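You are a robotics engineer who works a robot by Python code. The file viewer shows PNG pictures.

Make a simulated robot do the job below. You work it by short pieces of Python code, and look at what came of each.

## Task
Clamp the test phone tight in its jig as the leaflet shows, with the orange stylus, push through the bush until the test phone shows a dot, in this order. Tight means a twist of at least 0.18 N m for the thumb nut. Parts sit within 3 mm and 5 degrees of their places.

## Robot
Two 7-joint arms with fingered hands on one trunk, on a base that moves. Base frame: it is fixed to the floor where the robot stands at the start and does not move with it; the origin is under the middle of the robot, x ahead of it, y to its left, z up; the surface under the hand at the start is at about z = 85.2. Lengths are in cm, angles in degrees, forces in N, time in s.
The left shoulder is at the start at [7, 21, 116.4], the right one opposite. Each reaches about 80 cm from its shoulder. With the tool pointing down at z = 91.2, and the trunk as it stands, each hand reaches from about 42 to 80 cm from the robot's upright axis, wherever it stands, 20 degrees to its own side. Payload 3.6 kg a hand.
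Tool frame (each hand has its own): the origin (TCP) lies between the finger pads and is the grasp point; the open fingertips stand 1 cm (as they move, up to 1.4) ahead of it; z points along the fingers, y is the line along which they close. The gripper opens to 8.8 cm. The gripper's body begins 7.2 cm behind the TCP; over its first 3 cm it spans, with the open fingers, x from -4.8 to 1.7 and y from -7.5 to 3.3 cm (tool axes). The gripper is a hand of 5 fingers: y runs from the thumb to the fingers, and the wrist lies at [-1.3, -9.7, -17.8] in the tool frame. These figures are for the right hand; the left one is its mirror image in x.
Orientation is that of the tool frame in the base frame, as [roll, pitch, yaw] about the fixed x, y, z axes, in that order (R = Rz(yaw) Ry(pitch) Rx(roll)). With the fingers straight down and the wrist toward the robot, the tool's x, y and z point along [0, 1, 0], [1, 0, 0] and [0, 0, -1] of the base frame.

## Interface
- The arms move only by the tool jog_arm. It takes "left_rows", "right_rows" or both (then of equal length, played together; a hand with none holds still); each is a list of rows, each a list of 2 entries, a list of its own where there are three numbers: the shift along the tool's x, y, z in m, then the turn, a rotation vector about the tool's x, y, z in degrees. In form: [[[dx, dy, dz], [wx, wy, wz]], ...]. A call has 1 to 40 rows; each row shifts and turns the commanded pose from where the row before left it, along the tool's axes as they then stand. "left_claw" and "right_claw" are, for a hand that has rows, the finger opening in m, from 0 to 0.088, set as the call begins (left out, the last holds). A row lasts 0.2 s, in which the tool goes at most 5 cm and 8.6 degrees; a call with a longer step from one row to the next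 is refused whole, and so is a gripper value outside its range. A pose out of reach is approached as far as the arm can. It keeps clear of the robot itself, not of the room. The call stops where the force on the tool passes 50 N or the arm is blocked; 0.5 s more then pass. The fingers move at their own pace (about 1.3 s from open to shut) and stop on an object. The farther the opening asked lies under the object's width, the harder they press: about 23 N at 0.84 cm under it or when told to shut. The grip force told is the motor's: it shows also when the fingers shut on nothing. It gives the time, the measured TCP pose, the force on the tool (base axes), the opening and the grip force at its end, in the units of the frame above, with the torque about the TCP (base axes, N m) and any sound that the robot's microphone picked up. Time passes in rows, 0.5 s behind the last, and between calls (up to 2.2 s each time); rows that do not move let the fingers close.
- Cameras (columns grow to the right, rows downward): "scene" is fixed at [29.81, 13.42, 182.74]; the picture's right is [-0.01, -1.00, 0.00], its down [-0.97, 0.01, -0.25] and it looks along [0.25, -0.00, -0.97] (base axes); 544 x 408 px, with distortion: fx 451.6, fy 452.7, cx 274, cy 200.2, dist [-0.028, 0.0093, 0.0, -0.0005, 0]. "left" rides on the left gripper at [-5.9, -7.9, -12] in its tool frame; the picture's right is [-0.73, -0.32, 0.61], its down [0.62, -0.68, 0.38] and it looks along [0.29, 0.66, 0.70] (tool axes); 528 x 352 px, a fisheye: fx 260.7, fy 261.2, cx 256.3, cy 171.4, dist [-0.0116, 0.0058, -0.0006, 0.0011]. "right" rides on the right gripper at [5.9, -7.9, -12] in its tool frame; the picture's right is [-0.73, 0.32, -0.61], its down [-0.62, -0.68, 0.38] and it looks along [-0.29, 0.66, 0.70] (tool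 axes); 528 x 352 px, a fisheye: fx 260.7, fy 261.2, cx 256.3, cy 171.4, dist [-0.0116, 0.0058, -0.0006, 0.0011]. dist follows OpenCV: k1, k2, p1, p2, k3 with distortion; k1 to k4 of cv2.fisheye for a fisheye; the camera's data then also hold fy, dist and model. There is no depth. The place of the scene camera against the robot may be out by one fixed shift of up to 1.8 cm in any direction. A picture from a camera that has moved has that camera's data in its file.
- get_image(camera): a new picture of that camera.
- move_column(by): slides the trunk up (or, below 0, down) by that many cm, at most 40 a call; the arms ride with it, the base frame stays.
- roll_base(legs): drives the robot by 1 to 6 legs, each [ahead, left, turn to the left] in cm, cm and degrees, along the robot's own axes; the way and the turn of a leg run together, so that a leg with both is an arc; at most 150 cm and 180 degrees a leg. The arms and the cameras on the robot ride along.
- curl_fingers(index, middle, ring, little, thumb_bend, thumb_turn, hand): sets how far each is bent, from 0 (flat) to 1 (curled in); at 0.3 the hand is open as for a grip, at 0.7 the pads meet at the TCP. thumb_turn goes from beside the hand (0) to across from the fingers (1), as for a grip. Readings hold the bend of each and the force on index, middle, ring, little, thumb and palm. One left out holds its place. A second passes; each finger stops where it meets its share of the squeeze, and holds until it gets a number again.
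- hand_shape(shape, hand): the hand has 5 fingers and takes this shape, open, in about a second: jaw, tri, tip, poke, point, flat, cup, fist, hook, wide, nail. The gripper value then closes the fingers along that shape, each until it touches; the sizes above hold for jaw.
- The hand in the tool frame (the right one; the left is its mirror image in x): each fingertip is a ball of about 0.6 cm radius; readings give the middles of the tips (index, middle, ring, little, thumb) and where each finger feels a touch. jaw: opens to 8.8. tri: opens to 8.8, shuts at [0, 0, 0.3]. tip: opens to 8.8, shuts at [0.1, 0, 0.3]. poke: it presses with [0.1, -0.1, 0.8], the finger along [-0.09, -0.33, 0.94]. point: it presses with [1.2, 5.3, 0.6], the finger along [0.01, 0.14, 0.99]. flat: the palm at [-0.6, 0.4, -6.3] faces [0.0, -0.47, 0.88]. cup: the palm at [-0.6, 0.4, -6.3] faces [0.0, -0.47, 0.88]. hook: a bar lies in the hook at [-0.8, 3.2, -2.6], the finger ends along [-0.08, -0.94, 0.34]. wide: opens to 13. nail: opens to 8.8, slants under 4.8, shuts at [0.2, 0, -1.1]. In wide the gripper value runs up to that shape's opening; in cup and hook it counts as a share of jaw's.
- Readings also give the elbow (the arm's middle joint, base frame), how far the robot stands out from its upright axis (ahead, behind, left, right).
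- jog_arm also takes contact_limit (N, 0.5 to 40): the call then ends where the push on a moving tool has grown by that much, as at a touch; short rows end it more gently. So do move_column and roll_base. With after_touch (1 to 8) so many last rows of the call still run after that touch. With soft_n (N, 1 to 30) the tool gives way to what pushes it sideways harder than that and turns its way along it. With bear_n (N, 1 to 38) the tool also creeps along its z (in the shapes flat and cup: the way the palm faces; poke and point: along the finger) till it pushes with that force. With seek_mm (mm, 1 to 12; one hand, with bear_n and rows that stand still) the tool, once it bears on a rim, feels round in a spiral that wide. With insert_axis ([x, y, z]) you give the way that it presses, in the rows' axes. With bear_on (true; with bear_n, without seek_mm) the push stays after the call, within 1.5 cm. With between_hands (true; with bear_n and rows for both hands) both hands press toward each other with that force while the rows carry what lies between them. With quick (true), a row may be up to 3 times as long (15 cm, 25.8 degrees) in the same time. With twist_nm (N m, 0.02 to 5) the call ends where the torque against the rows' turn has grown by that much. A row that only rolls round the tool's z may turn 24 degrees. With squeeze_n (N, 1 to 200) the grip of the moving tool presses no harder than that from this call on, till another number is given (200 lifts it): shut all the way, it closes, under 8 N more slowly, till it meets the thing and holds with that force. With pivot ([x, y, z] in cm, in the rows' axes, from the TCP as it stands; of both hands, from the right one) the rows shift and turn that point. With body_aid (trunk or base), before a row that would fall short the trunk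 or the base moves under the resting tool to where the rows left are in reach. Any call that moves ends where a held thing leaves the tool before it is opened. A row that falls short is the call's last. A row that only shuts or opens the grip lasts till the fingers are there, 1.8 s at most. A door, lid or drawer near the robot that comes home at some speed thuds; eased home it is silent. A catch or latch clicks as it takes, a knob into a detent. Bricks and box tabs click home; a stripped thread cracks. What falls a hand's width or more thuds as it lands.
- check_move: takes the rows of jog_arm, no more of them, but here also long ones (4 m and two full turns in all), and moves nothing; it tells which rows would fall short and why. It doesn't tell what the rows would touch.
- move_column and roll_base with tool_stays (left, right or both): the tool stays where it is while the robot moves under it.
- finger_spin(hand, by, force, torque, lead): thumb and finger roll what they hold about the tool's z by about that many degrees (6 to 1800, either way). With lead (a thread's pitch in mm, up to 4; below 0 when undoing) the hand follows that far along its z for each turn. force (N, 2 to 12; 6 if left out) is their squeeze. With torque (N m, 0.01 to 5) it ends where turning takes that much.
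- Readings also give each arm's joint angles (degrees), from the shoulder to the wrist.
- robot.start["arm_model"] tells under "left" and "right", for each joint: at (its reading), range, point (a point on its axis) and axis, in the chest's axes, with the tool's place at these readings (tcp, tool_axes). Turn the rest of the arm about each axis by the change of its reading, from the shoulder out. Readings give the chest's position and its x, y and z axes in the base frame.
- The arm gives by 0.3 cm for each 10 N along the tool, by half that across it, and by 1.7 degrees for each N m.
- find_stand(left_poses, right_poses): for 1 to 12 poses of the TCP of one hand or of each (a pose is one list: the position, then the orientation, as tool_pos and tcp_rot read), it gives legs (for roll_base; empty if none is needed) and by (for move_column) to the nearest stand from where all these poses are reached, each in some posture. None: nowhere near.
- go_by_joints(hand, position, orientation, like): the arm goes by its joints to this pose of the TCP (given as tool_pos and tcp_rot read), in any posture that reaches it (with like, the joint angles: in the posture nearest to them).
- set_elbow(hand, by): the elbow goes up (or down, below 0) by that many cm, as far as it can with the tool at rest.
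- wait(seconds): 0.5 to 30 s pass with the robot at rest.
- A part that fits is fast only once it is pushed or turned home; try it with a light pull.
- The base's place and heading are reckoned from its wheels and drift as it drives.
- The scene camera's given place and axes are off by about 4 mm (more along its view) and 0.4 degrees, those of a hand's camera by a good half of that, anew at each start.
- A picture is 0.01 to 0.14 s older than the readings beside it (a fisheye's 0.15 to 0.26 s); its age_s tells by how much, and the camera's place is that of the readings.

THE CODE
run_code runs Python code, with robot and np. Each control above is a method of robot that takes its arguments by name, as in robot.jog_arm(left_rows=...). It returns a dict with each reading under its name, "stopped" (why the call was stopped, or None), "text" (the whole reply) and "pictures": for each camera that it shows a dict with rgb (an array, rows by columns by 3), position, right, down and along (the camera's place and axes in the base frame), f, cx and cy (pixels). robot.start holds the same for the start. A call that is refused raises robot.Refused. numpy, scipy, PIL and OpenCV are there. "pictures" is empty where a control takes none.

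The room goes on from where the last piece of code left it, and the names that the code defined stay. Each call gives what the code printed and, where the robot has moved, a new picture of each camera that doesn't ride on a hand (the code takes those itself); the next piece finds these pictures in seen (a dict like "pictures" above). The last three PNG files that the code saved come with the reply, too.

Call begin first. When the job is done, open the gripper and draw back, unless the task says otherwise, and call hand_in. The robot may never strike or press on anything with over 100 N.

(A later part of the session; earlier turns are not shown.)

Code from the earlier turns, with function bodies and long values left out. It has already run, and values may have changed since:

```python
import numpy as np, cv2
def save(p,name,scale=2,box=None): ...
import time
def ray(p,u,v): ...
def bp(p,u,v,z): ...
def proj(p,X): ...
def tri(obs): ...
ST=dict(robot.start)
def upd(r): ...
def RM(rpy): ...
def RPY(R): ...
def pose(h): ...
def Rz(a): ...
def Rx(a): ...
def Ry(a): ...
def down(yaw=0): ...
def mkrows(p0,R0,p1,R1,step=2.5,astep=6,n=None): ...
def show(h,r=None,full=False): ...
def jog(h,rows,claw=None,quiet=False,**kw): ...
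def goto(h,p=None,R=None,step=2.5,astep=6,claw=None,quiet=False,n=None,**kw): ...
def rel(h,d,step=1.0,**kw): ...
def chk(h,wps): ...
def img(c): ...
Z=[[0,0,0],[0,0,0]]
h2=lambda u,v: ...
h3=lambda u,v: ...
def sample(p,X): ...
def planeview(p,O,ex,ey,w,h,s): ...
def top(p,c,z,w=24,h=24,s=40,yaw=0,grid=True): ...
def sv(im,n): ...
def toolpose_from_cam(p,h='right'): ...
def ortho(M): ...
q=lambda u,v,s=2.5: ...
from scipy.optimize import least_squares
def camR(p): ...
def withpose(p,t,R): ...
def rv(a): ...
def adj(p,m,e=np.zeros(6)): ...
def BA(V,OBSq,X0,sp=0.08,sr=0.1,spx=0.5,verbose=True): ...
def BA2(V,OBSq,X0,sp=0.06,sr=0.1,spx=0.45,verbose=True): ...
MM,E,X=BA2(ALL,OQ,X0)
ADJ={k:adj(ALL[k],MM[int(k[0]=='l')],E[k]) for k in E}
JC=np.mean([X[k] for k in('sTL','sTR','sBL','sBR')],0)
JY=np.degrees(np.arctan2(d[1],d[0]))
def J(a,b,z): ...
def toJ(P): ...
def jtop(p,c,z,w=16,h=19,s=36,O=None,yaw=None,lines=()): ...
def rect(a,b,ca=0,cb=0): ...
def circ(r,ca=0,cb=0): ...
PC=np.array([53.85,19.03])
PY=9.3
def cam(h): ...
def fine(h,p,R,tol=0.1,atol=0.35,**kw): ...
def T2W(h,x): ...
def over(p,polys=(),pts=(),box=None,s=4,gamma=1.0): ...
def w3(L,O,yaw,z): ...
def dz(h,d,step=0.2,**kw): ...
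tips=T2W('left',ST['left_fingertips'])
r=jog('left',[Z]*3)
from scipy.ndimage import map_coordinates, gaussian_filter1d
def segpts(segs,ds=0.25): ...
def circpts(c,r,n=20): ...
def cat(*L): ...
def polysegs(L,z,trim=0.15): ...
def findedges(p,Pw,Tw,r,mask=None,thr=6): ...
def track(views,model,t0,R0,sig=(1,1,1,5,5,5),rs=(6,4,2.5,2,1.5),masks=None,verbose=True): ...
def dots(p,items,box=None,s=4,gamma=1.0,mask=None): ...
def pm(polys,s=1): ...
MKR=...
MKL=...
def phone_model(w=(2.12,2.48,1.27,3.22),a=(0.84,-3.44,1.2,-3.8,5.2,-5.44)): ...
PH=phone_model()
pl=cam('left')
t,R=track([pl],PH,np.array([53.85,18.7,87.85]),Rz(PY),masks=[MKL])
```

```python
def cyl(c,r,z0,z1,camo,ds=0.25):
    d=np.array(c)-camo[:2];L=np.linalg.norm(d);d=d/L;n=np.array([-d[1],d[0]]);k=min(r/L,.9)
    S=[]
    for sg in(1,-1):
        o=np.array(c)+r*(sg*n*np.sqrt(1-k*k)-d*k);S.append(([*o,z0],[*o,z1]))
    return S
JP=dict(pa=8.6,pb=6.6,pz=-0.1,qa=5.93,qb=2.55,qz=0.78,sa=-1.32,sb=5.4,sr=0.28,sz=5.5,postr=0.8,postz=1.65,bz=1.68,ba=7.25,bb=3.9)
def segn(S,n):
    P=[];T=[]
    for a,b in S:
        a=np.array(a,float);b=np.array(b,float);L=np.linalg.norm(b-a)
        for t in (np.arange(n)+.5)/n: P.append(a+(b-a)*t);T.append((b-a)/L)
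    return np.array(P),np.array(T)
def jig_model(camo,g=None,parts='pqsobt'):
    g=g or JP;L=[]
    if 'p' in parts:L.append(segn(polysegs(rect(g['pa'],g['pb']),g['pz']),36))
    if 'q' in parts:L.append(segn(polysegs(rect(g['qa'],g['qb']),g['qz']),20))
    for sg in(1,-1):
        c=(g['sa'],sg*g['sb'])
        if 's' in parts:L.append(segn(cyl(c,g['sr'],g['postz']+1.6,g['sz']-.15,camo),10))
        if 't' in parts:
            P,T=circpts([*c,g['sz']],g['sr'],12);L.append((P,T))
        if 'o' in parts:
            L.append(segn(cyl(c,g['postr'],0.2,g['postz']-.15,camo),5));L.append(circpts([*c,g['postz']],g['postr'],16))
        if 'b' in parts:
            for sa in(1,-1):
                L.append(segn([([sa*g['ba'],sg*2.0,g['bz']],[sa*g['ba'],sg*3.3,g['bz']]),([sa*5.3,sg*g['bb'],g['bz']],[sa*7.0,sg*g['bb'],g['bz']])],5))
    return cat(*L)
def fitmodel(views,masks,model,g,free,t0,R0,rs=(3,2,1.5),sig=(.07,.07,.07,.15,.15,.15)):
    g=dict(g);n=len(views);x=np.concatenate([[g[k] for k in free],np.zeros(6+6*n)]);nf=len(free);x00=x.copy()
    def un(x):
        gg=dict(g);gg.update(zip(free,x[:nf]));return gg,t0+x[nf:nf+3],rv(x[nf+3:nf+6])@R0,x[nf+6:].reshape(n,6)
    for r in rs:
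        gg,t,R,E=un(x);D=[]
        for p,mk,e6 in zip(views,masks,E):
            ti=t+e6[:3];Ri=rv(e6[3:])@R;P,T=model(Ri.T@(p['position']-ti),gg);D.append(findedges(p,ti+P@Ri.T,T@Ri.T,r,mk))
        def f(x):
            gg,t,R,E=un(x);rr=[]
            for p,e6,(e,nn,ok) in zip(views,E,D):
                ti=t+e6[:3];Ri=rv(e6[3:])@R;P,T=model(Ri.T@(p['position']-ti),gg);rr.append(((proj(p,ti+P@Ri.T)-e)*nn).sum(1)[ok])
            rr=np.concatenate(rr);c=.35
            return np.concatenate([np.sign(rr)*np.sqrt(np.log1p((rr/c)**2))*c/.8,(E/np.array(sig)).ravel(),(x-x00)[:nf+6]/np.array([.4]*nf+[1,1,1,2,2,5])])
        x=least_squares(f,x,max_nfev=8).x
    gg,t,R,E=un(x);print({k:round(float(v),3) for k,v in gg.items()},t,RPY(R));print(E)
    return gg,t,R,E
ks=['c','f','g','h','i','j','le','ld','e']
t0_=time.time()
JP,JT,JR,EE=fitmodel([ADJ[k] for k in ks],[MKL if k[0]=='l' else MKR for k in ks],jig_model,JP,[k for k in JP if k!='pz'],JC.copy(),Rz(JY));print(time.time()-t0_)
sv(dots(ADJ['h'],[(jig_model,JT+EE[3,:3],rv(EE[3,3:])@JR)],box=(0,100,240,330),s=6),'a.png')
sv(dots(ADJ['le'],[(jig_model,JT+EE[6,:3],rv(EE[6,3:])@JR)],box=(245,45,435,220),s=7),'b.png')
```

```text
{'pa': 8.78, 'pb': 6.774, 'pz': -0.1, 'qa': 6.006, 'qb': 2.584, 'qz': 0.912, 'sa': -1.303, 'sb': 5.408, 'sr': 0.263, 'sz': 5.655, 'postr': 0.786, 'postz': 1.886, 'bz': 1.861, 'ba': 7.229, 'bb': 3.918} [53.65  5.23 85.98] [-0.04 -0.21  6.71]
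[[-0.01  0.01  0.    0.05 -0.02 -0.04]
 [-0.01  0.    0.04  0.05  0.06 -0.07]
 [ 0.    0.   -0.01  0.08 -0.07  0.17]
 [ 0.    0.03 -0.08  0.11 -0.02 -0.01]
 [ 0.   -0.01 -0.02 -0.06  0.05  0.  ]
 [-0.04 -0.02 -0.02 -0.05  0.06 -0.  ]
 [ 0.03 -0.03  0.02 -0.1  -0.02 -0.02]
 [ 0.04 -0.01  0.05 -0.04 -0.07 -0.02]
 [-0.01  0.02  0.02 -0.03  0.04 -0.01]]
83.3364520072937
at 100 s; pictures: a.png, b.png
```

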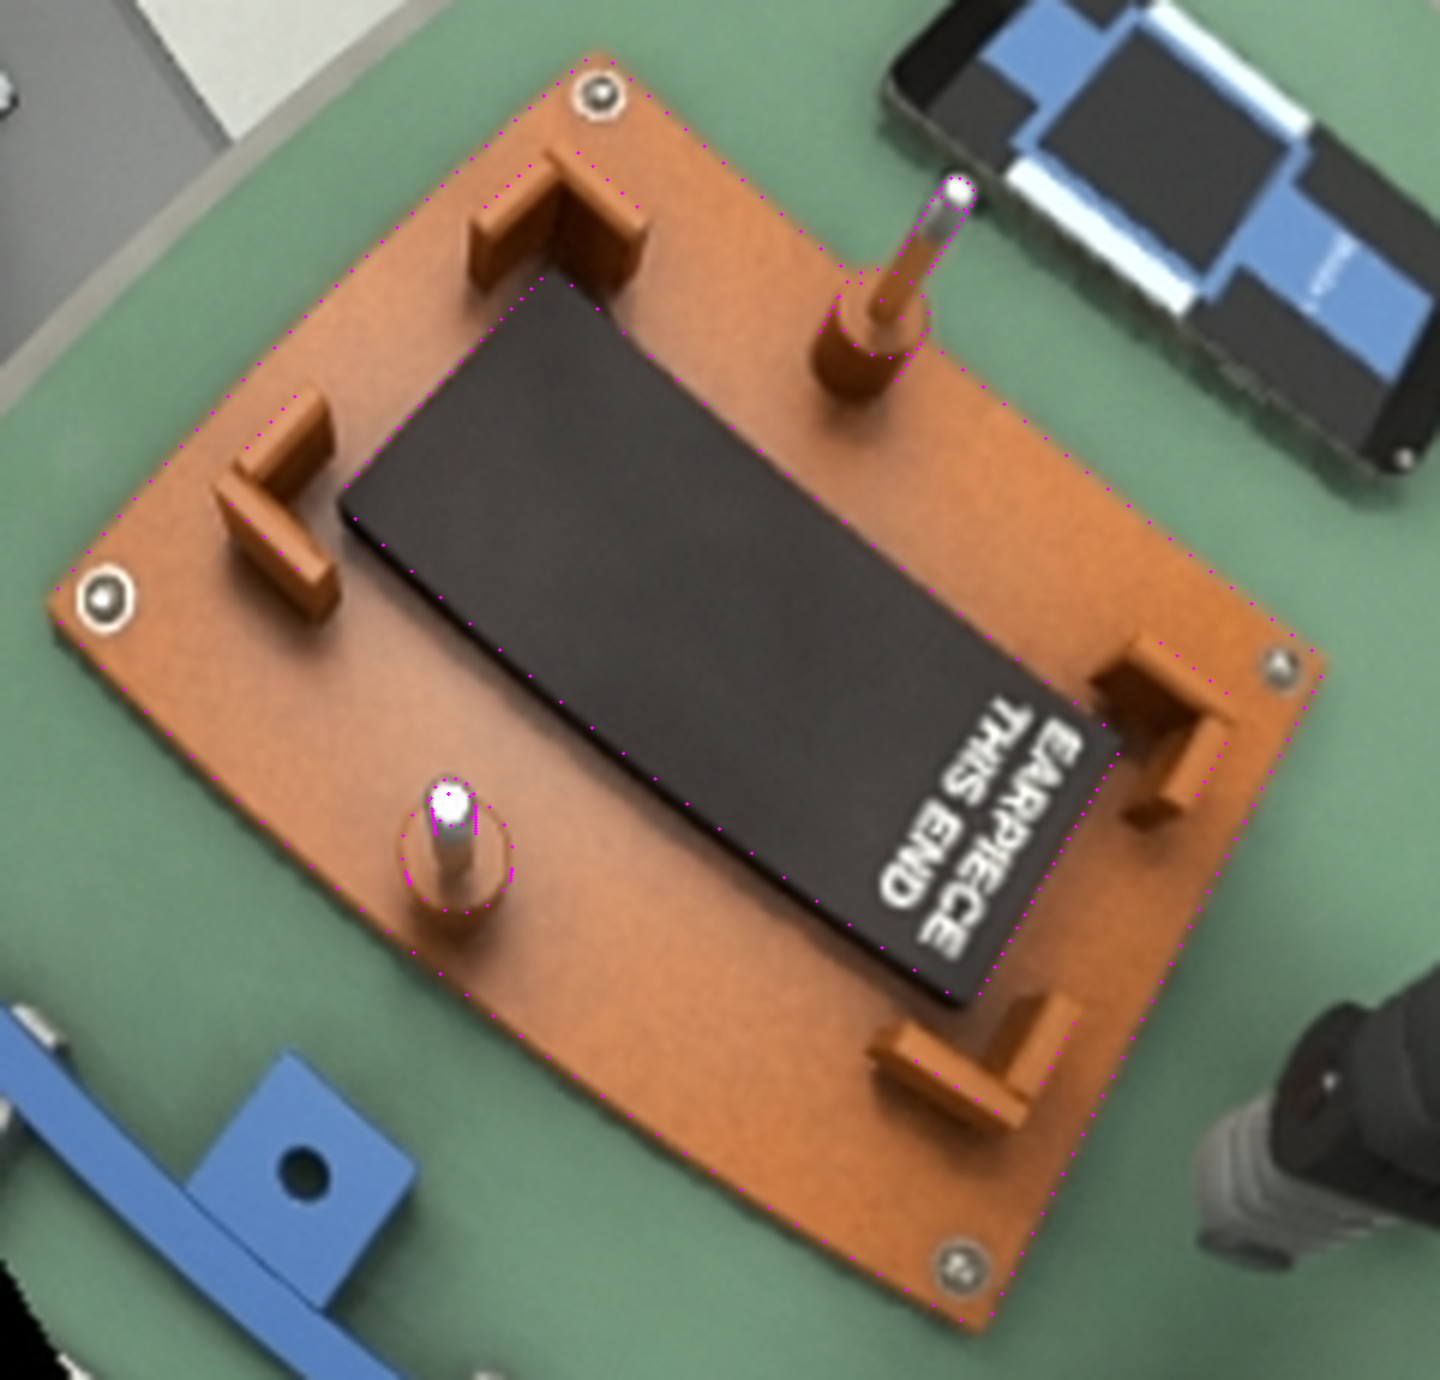

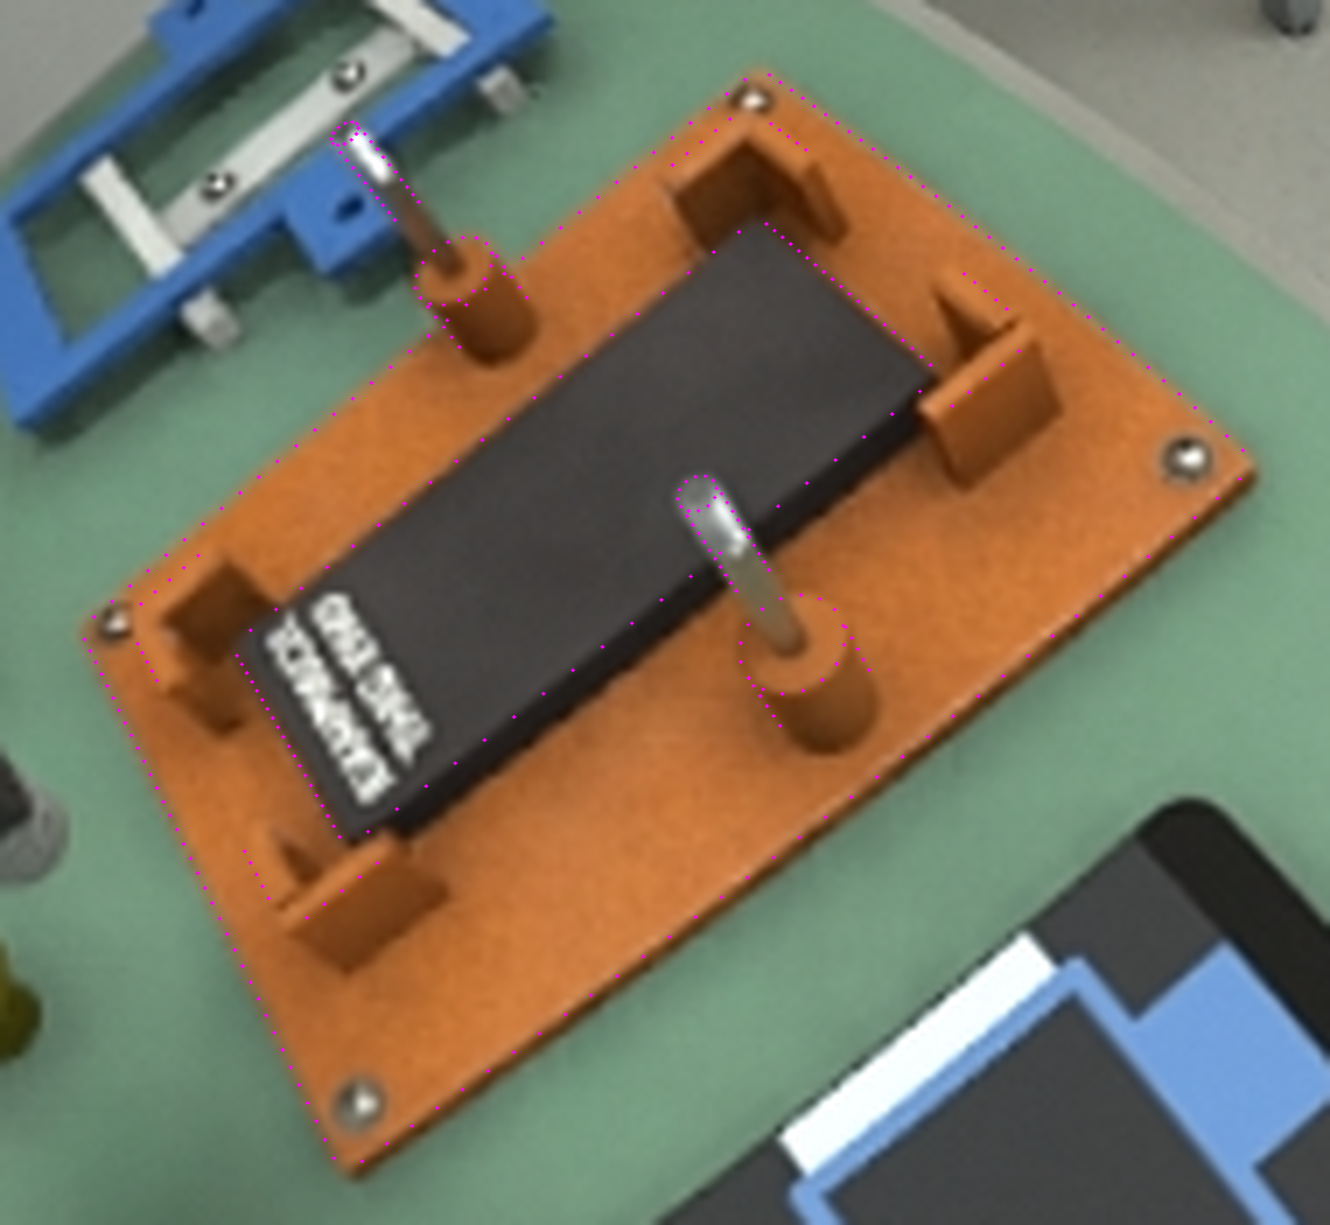

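```python
JC=JT.copy();JY=6.71;JR=Rz(JY)
def inhand(h,t,R):
    p,Rt=pose(h);return Rt.T@(t-p),Rt.T@R
def fromhand(h,o):
    p,Rt=pose(h);return p+Rt@o[0],Rt@o[1]
def dmove(h,t,R,tg,Rg,**kw):
    p,Rt=pose(h);dR=Rg@R.T
    return goto(h,tg+dR@(p-t),dR@Rt,**kw)
OP=inhand('left',t,R)
dz('left',7,1.0,quiet=True)
pl=cam('left');t,R=track([pl],PH,*fromhand('left',OP),masks=[MKL],sig=(1,1,1,10,10,5));OP=inhand('left',t,R);print(OP[0],RPY(OP[1]))
dmove('left',t,R,J(0,0,94.6),JR,step=1.2)
pl=cam('left');t,R=track([pl],PH,*fromhand('left',OP),masks=[MKL],sig=(1,1,1,10,10,5));OP=inhand('left',t,R);print(OP[0],RPY(OP[1]))
sv(dots(pl,[(PH,t,R),(jig_model,JT,JR)],box=(170,60,480,352)),'a.png')
pr=cam('right');sv(dots(pr,[(PH,t,R),(jig_model,JT,JR)],box=(160,0,360,200),s=6),'b.png')
```

```text
fit t [54.1  18.59 94.62] rpy [-1.4  -4.09  9.01] n 106 med px 0.10 sd [0.02 0.03 0.04 0.52 0.56 0.26]
[-0.51  0.28  0.12] [178.6    4.29   0.29]
left pos [53.99, 5.72, 94.48] rot [-178.5, 4.2, 6.8] F [-0.3, 0.8, -1.8] M [0.0, -0.01, 0.04] open 6.73 gf 13.4 ff [1.8, 8.6, 0.0, 0.0, 10.9, 0.0] j [78.4, 32.9, -79.6, 83.0, 104.0, -66.0, -37.6]
   > left joints allow a turn about the tool's z of: [40.0, -160.0]
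  fit t [53.53  5.39 94.53] rpy [-0.27  3.59  6.51] n 105 med px 0.11 sd [0.01 0.03 0.05 0.53 0.53 0.24]
[-0.5   0.28 -0.02] [178.25   0.62   0.27]
at 105 s; pictures: scene, a.png, b.png
```

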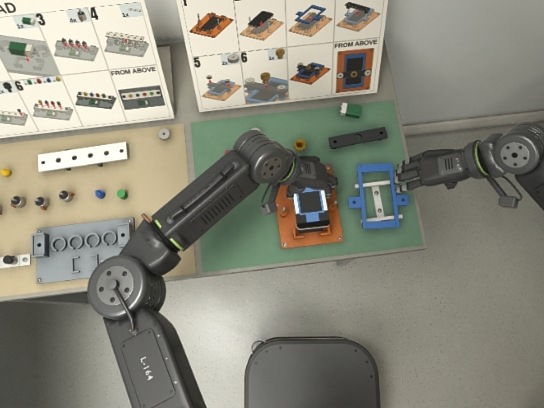

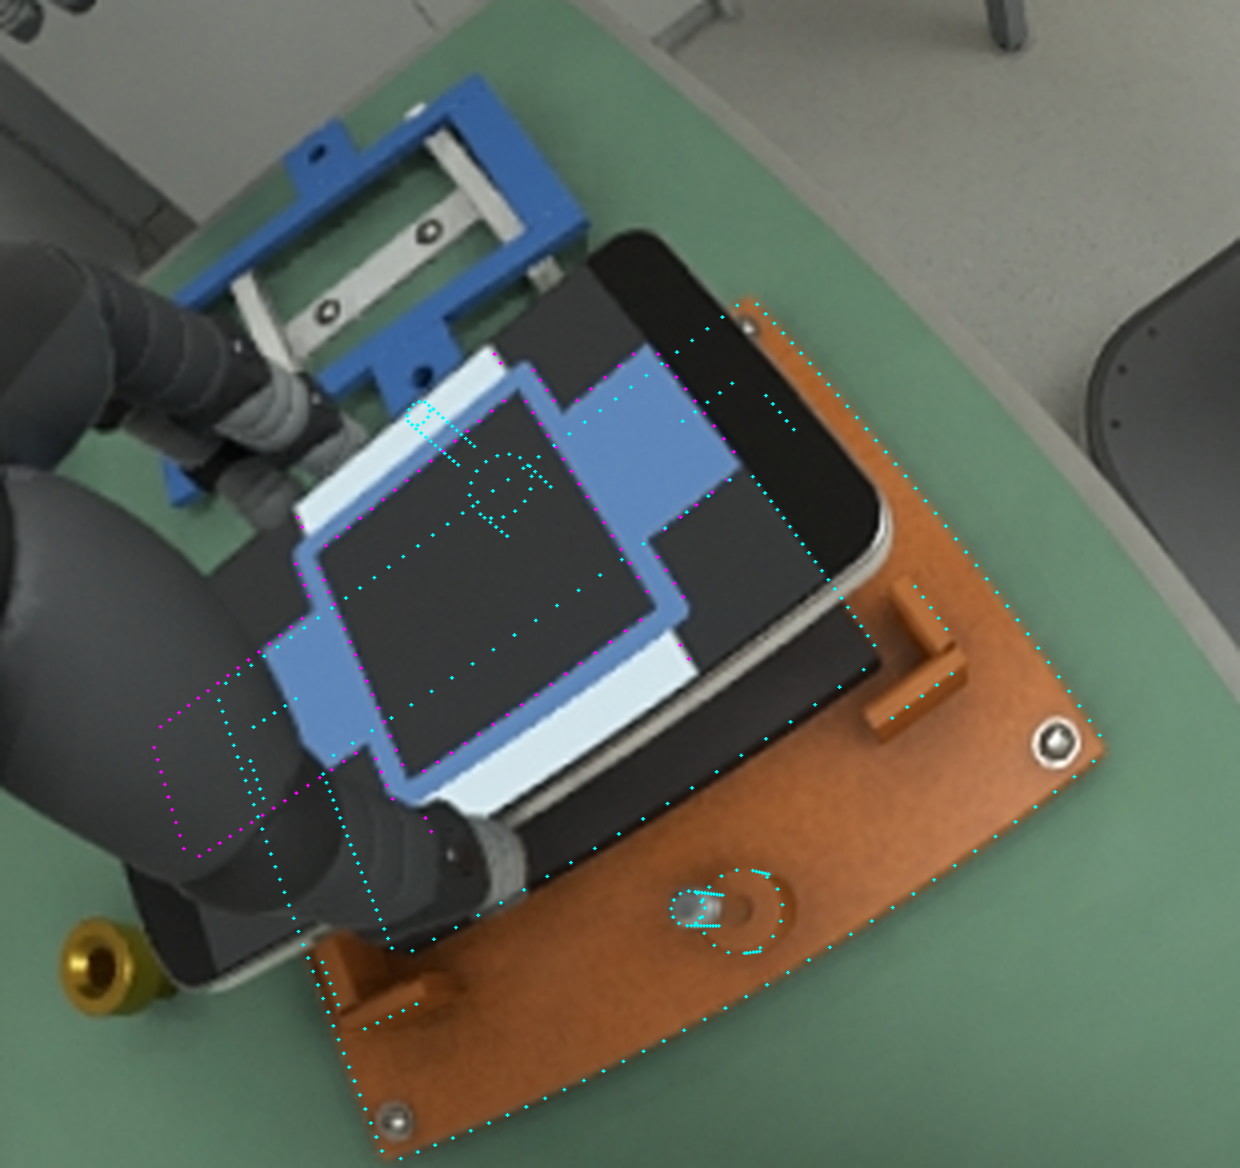

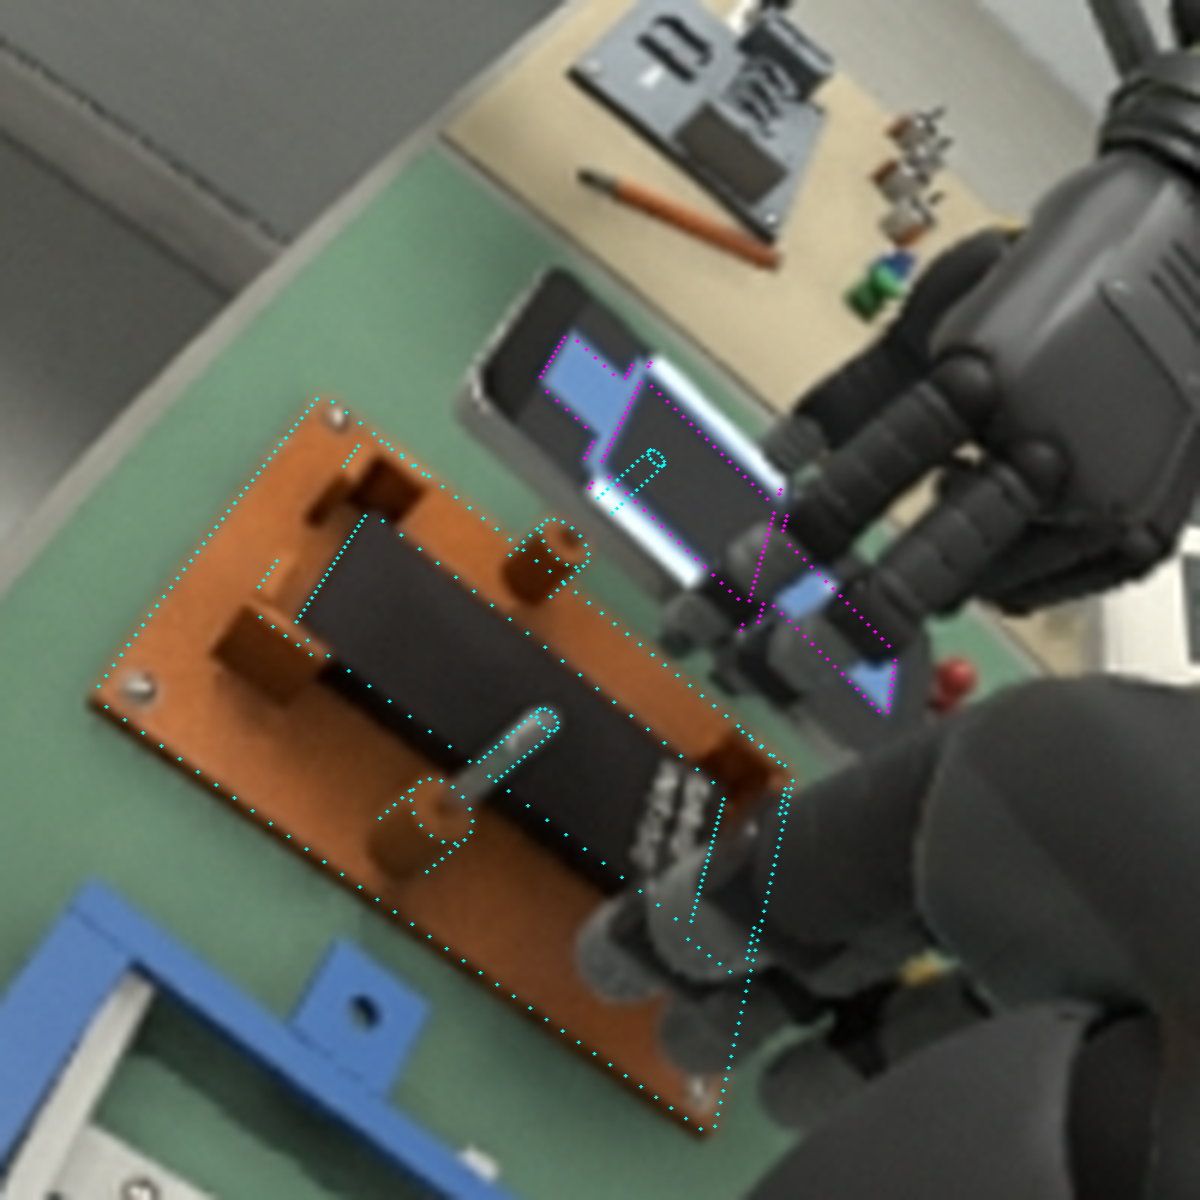

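```python
for i in range(3):
    r=upd(robot.wait(seconds=0.5));print(ST['left_finger forces'],ST['left_fingertips'],ST.get('left_touch'))
    pl=cam('left');t,R=track([pl],PH,*fromhand('left',OP),masks=[MKL],sig=(1,1,1,10,10,5));OP=inhand('left',t,R);print(OP[0],RPY(OP[1]))
```

```text
[1.8, 8.7, 0.0, 0.0, 10.9, 0.0] [[-0.68, 3.83, 0.5], [0.7, 3.81, 0.25], [2.08, -0.29, -5.56], [3.0, -0.49, -5.92], [-0.07, -3.49, 0.33]] [[-0.7, 3.55, 0.25], [0.7, 3.59, 0.5], None, None, [0.03, -3.19, 0.42]]
  fit t [53.52  5.36 94.53] rpy [-0.27  3.67  6.41] n 105 med px 0.11 sd [0.01 0.03 0.05 0.53 0.53 0.24]
[-0.51  0.28 -0.02] [178.05   0.54   0.27]
[1.9, 8.7, 0.1, 0.0, 10.9, 0.0] [[-0.68, 3.83, 0.5], [0.7, 3.81, 0.25], [2.08, -0.29, -5.56], [3.0, -0.49, -5.92], [-0.07, -3.49, 0.33]] [[-0.72, 3.41, 0.28], [0.72, 3.52, 0.37], None, None, [0.1, -3.21, 0.39]]
  fit t [53.52  5.36 94.53] rpy [-0.26  3.68  6.43] n 105 med px 0.11 sd [0.01 0.03 0.05 0.53 0.52 0.24]
[-0.5   0.27 -0.02] [178.06   0.53   0.25]
[1.8, 8.6, 0.1, 0.0, 10.9, 0.1] [[-0.68, 3.83, 0.5], [0.7, 3.81, 0.25], [2.08, -0.29, -5.56], [3.0, -0.49, -5.92], [-0.07, -3.49, 0.33]] [[-0.67, 3.49, 0.32], [0.73, 3.52, 0.41], None, None, [0.0, -3.22, 0.41]]
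  fit t [53.52  5.36 94.53] rpy [-0.27  3.64  6.44] n 105 med px 0.11 sd [0.01 0.03 0.05 0.53 0.53 0.25]
[-0.5   0.28 -0.02] [178.05   0.57   0.24]
at 107 s; pictures: scene
```

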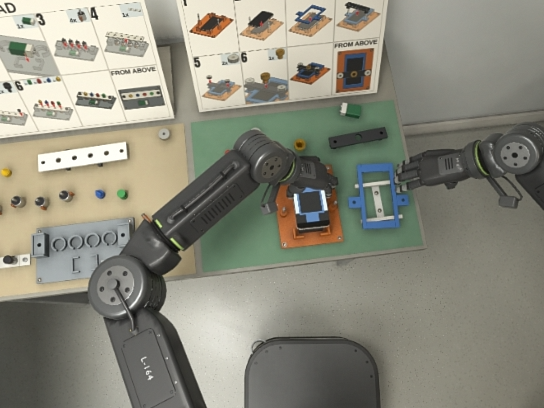

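```python
def camfix(p,mask,model=None,rs=(4,2.5,2,1.5),verbose=True,sig=(.15,.15,.15,.25,.25,.25)):
    t,R=track([p],model or jig_model,JT,JR,sig=sig,rs=rs,masks=[mask],verbose=verbose)
    dR=JR@R.T
    return withpose(p,JT+dR@(p['position']-t),dR@camR(p))
def hullmask(p,Pw,d=3):
    m=np.zeros((352,528),np.uint8);uv=proj(p,np.array(Pw)).astype(np.float32)
    cv2.fillConvexPoly(m,np.round(cv2.convexHull(uv)).astype(np.int32),1);return cv2.dilate(m,np.ones((2*d+1,2*d+1),np.uint8))>0
def boxpts(t,R,a0,a1,b0,b1,z0,z1):
    return np.array([t+R@np.array([a,b,z]) for a in np.linspace(a0,a1,5) for b in np.linspace(b0,b1,3) for z in(z0,z1)])
def handmask(p,h,op=4.0):
    t,R=pose(h);sx=1 if h=='right' else -1
    m=hullmask(p,boxpts(t,R,-1.5,1.5,op-.7,op+1.5,-5,1))|hullmask(p,boxpts(t,R,-1,1,-op-.8,-op+1.5,-5,1))|hullmask(p,boxpts(t,R,-4.8*sx,2*sx,-6,4.5,-12,-4))
    return m
def meas_phone():
    global OP
    t,R=fromhand('left',OP);pl=cam('left');pr=cam('right')
    B=boxpts(t,R,-6.7,6.7,-3.4,3.4,-.9,0)
    pl=camfix(pl,MKL|hullmask(pl,B));hm=handmask(pr,'left');pr=camfix(pr,MKR|hullmask(pr,B)|hm)
    track([pl],PH,t,R,masks=[MKL],sig=(1,1,1,10,10,5))
    t,R=track([pl,pr],PH,t,R,masks=[MKL,MKR|hm],sig=(1,1,1,10,10,5));OP=inhand('left',t,R)
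    print('phone in jig',toJ(t),RPY(JR.T@R))
    sv(dots(pl,[(PH,t,R),(jig_model,JT,JR)],box=(170,60,480,352)),'a.png');sv(dots(pr,[(PH,t,R),(jig_model,JT,JR)],box=(160,30,340,200),s=6),'b.png')
    return t,R
dmove('left',t,R,J(0,0,93.5),JR,step=0.5,astep=1.5,quiet=True)
dz('left',-4.1,0.4,contact_limit=3)
t,R=meas_phone()
```

```text
left pos [54.05, 5.63, 89.62] rot [-178.3, 0.7, 7.0] F [0.8, 0.8, -1.5] M [0.01, 0.02, 0.02] open 6.73 gf 14.1 ff [1.9, 8.8, 0.0, 0.0, 10.9, 0.0] j [73.6, 33.3, -81.1, 84.6, 97.9, -59.5, -38.6]
   > left joints allow a turn about the tool's z of: [50.0, -170.0]
  fit t [53.56  5.25 86.07] rpy [-0.15 -0.26  6.82] n 174 med px 0.31 sd [0.01 0.01 0.02 0.15 0.13 0.09]
  fit t [53.62  5.25 85.98] rpy [ 0.02 -0.07  6.68] n 123 med px 0.08 sd [0.02 0.08 0.08 0.23 0.2  0.16]
  fit t [53.61  5.19 89.52] rpy [0.01 0.31 6.6 ] n 105 med px 0.11 sd [0.02 0.03 0.04 0.53 0.53 0.25]
  fit t [53.6   5.22 89.57] rpy [0.49 0.78 6.56] n 170 med px 0.11 sd [0.01 0.02 0.03 0.47 0.34 0.21]
phone in jig [-0.05 -0.   89.57] [ 0.49  0.78 -0.15]
at 111 s; pictures: scene, a.png, b.png
```

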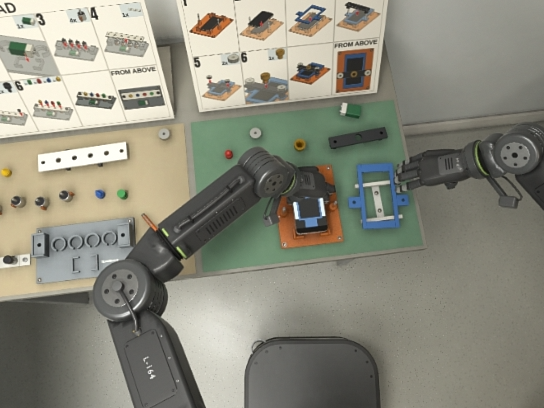

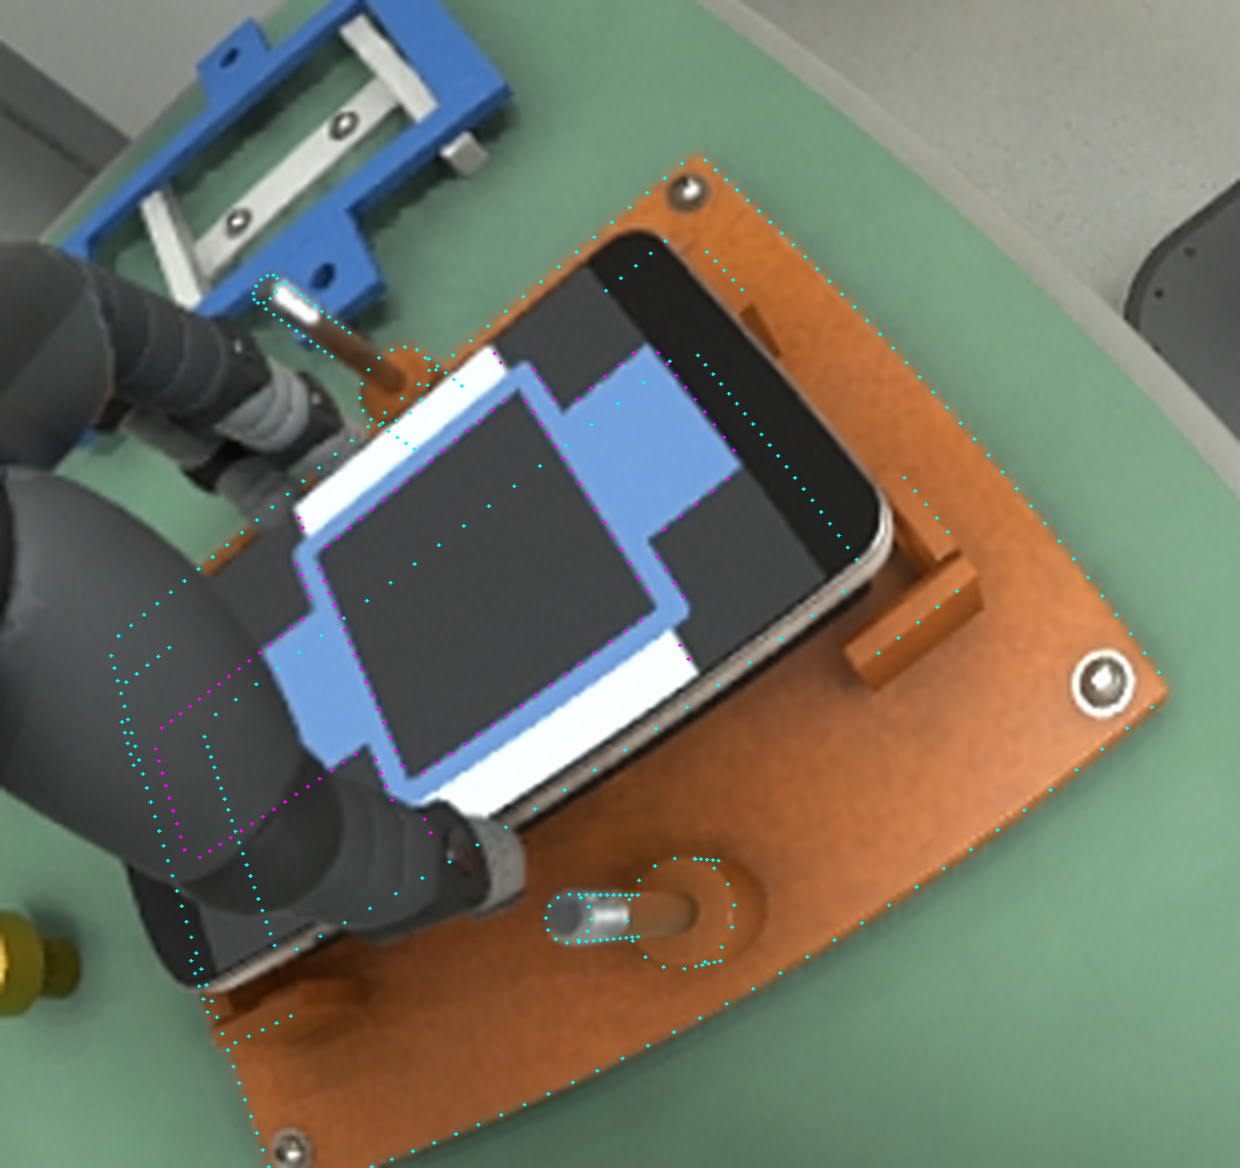

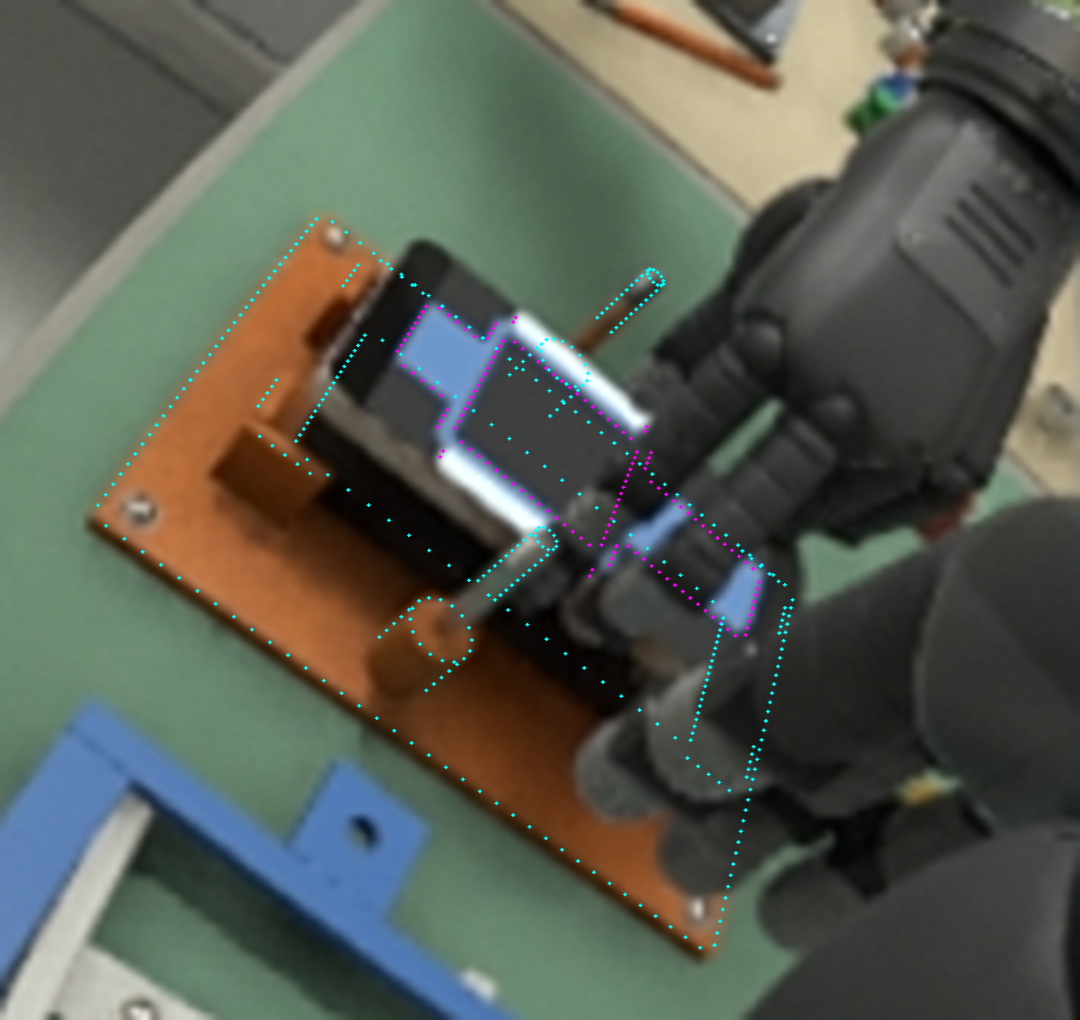

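```python
rel('left',[0.03,0,-0.5],quiet=True)
r=dz('left',-1.6,0.1,contact_limit=4)
r=jog('left',[Z]*3);print(ST['left_mean force'])
t,R=meas_phone()
```

```text
left pos [54.1, 5.47, 87.97] rot [-178.4, 0.7, 6.9] F [-0.1, -0.3, 1.5] M [-0.06, -0.03, -0.01] open 6.82 gf 14.2 ff [2.0, 8.4, 0.0, 0.0, 11.1, 0.0] j [71.6, 32.5, -81.2, 82.8, 97.3, -58.3, -40.2] STOPPED: stopped in row 16 (left hand): the force on the tool changed by as much as was asked; the commanded pose now lies on the row's line, as far along as the tool got
   > left joints allow a turn about the tool's z of: [50.0, -170.0]
   > stopped in row 16 (left hand): the force on the tool changed by as much as was asked; the commanded pose now lies on the row's line, as far along as the tool got
left pos [54.11, 5.46, 87.98] rot [-178.4, 0.7, 6.9] F [0.2, -0.6, 1.0] M [-0.04, 0.03, -0.03] open 6.77 gf 13.9 ff [2.2, 8.4, 0.1, 0.0, 11.1, 0.0] j [71.6, 32.5, -81.2, 82.8, 97.3, -58.4, -40.2]
   > left joints allow a turn about the tool's z of: [50.0, -170.0]
[-0.33, -0.19, 1.24]
  fit t [53.63  5.22 86.06] rpy [-0.13 -0.3   6.76] n 189 med px 0.21 sd [0.01 0.01 0.02 0.12 0.12 0.08]
  fit t [53.63  5.25 85.94] rpy [-0.08 -0.08  6.71] n 101 med px 0.08 sd [0.02 0.08 0.08 0.22 0.2  0.16]
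  fit t [53.7   5.06 87.8 ] rpy [-8.79  2.95  5.06] n 90 med px 0.14 sd [0.03 0.05 0.09 1.09 0.82 0.28]
  fit t [53.7   5.22 87.87] rpy [0.09 0.44 6.66] n 166 med px 0.12 sd [0.01 0.02 0.03 0.47 0.35 0.22]
phone in jig [ 0.05 -0.01 87.87] [ 0.09  0.44 -0.05]
at 117 s; pictures: scene, a.png, b.png
```

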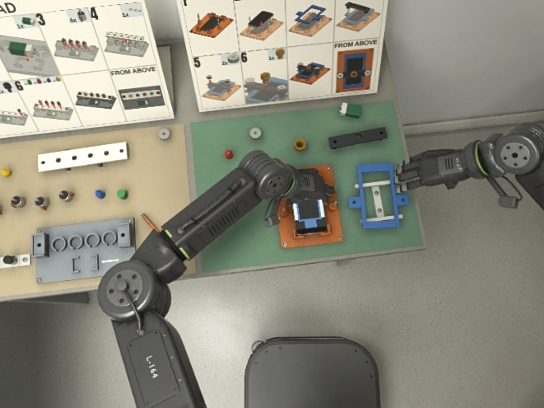

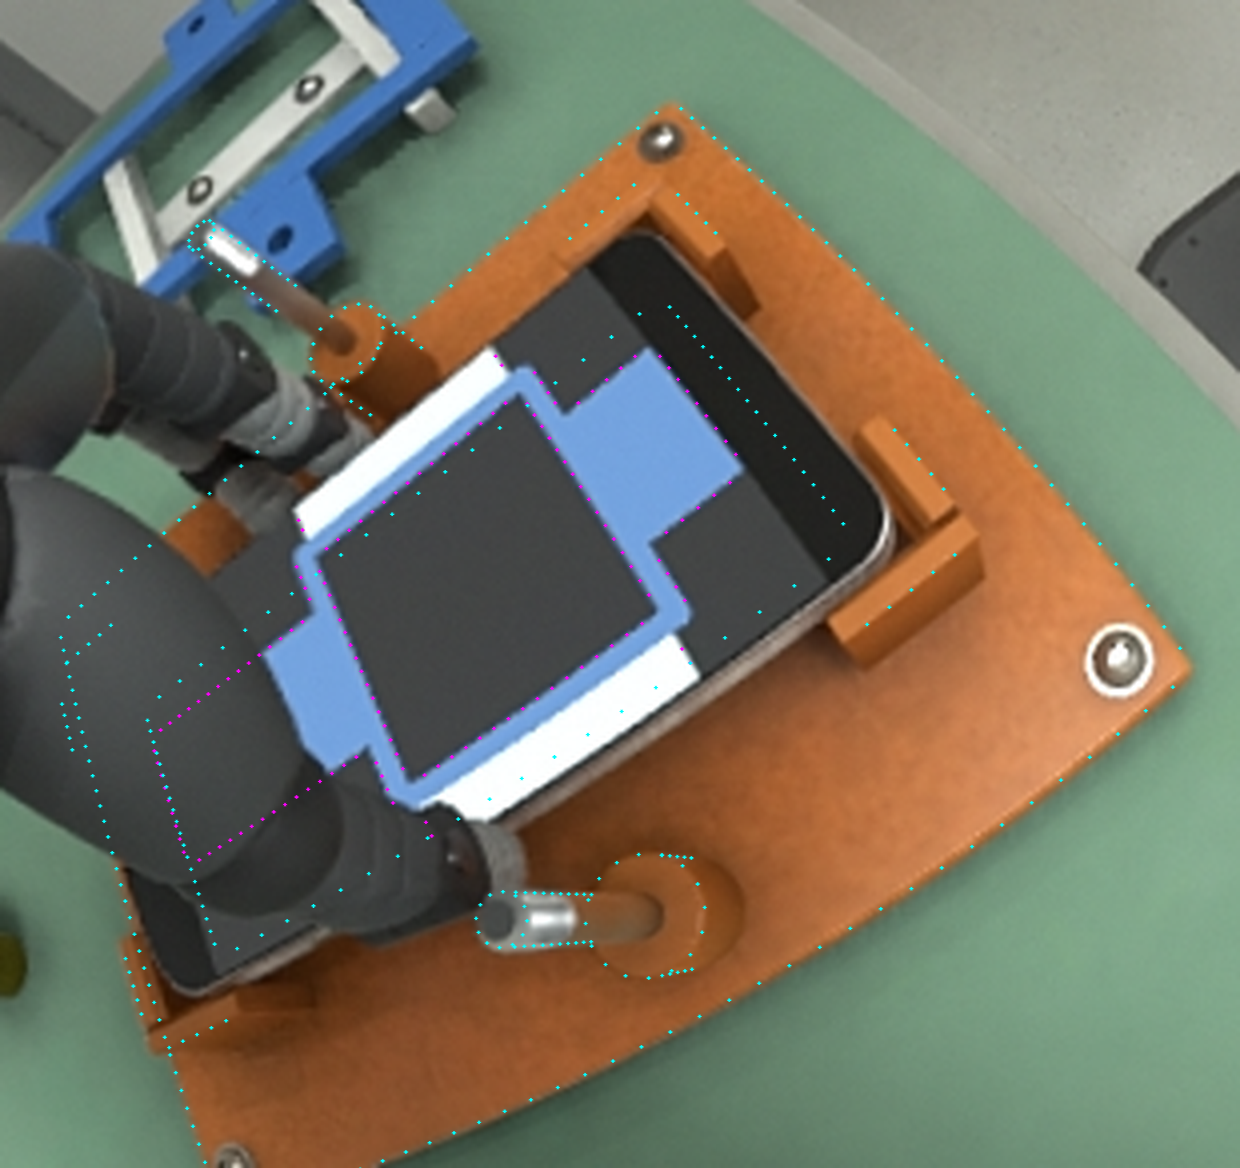

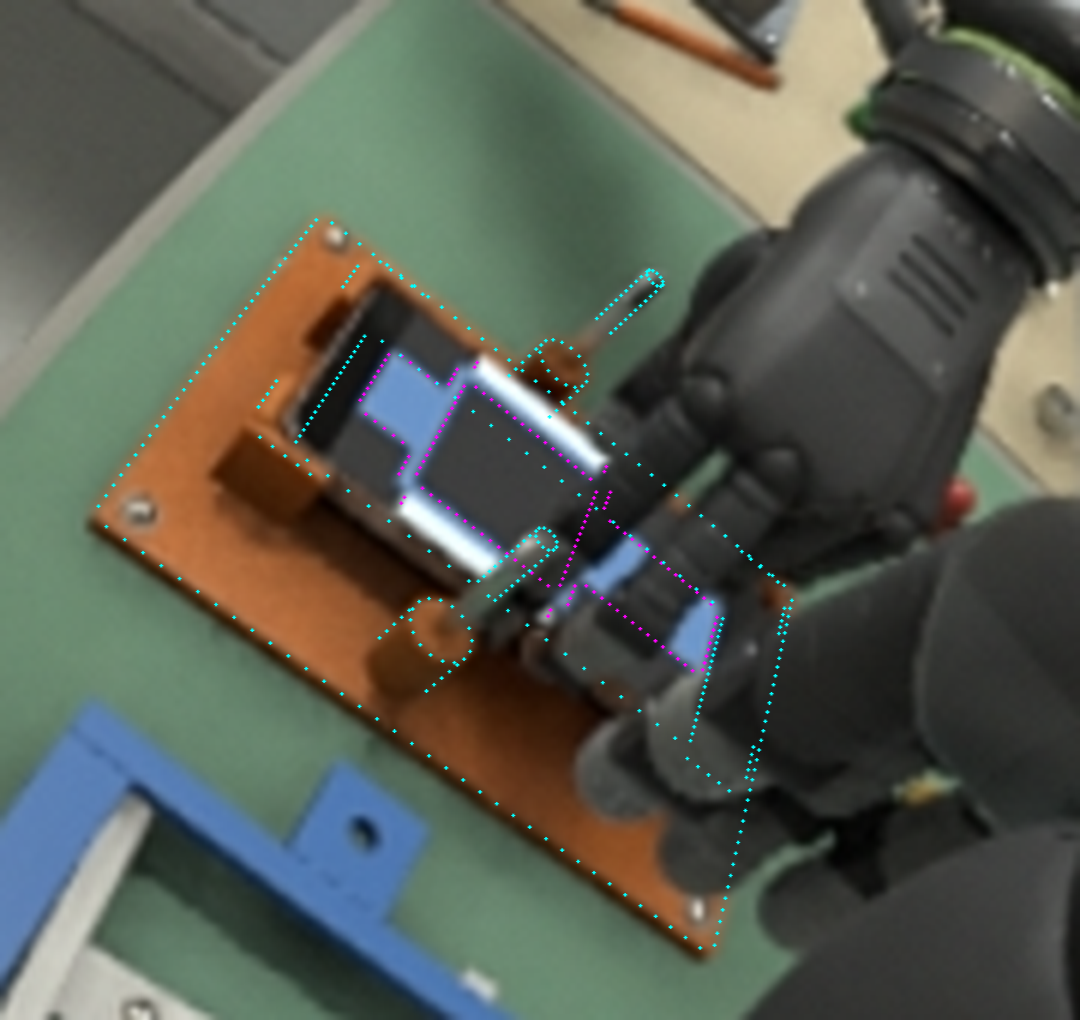

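```python
r=jog('left',[Z]*3,0.076);print(ST['left_fingertips'])
rel('left',[0.15,-0.1,0.3],quiet=True)
dz('left',2,0.3,contact_limit=4)
dz('left',6,1.0)
goto('left',[56,16,98],down(-70))
pl=cam('left');pr=cam('right')
B=boxpts(J(0,0,87.85),JR,-6.7,6.7,-3.4,3.4,-.9,0)
pl=camfix(pl,MKL|hullmask(pl,B));pr=camfix(pr,MKR|hullmask(pr,B))
t,R=track([pl,pr],PH,J(0,0,87.85),JR,masks=[MKL,MKR]);print(toJ(t),RPY(JR.T@R))
sv(over(pl,box=(200,40,480,300),s=5),'a.png')
```

```text
left pos [54.24, 5.48, 87.87] rot [-178.3, 0.7, 7.0] F [0.3, -0.8, 0.9] M [-0.01, -0.03, 0.01] open 7.85 gf 0.0 ff [0.0, 0.1, 0.0, 0.0, 0.0, 0.0] j [71.6, 32.5, -81.3, 82.8, 97.2, -58.4, -40.2]
   > left joints allow a turn about the tool's z of: [50.0, -170.0]
[[-0.84, 4.43, 0.39], [0.85, 4.44, 0.47], [2.15, -0.47, -4.93], [3.1, -0.58, -5.38], [-0.04, -4.45, 0.26]]
left pos [54.28, 5.47, 90.15] rot [-178.3, 0.7, 7.0] F [0.6, -0.3, -0.6] M [0.02, 0.0, 0.01] open 7.88 gf 0.2 ff [0.0, 0.0, 0.0, 0.0, 0.1, 0.0] j [73.5, 32.9, -80.1, 83.9, 97.8, -60.5, -38.6]
   > left joints allow a turn about the tool's z of: [40.0, -160.0]
left pos [54.3, 5.54, 96.02] rot [-178.3, 0.7, 7.0] F [0.1, -0.1, 0.0] M [0.01, -0.02, 0.01] open 7.88 gf 0.0 ff [0.1, 0.0, 0.0, 0.1, 0.1, 0.1] j [78.4, 33.5, -77.1, 86.3, 99.8, -66.1, -34.9]
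   > left joints allow a turn about the tool's z of: [40.0, -160.0]
left pos [56.01, 15.96, 98.08] rot [-179.8, -0.1, 20.1] F [0.2, 1.2, -0.8] M [-0.01, -0.02, -0.01] open 7.88 gf 0.0 ff [0.0, 0.0, 0.0, 0.0, 0.0, 0.1] j [78.0, 47.7, -73.7, 89.4, 100.7, -65.3, -33.0]
   > left joints allow a turn about the tool's z of: [40.0, -150.0]
  fit t [53.78  5.31 86.03] rpy [-0.04 -0.04  6.97] n 235 med px 0.09 sd [0.01 0.02 0.03 0.15 0.14 0.1 ]
  fit t [53.66  5.16 85.98] rpy [-0.02 -0.05  6.66] n 142 med px 0.11 sd [0.02 0.07 0.07 0.21 0.2  0.15]
  fit t [53.68  5.26 87.85] rpy [ 0.23 -0.01  6.73] n 283 med px 0.13 sd [0.01 0.01 0.02 0.52 0.26 0.2 ]
[ 0.04  0.03 87.85] [ 0.23 -0.01  0.02]
at 124 s; pictures: scene, a.png
```

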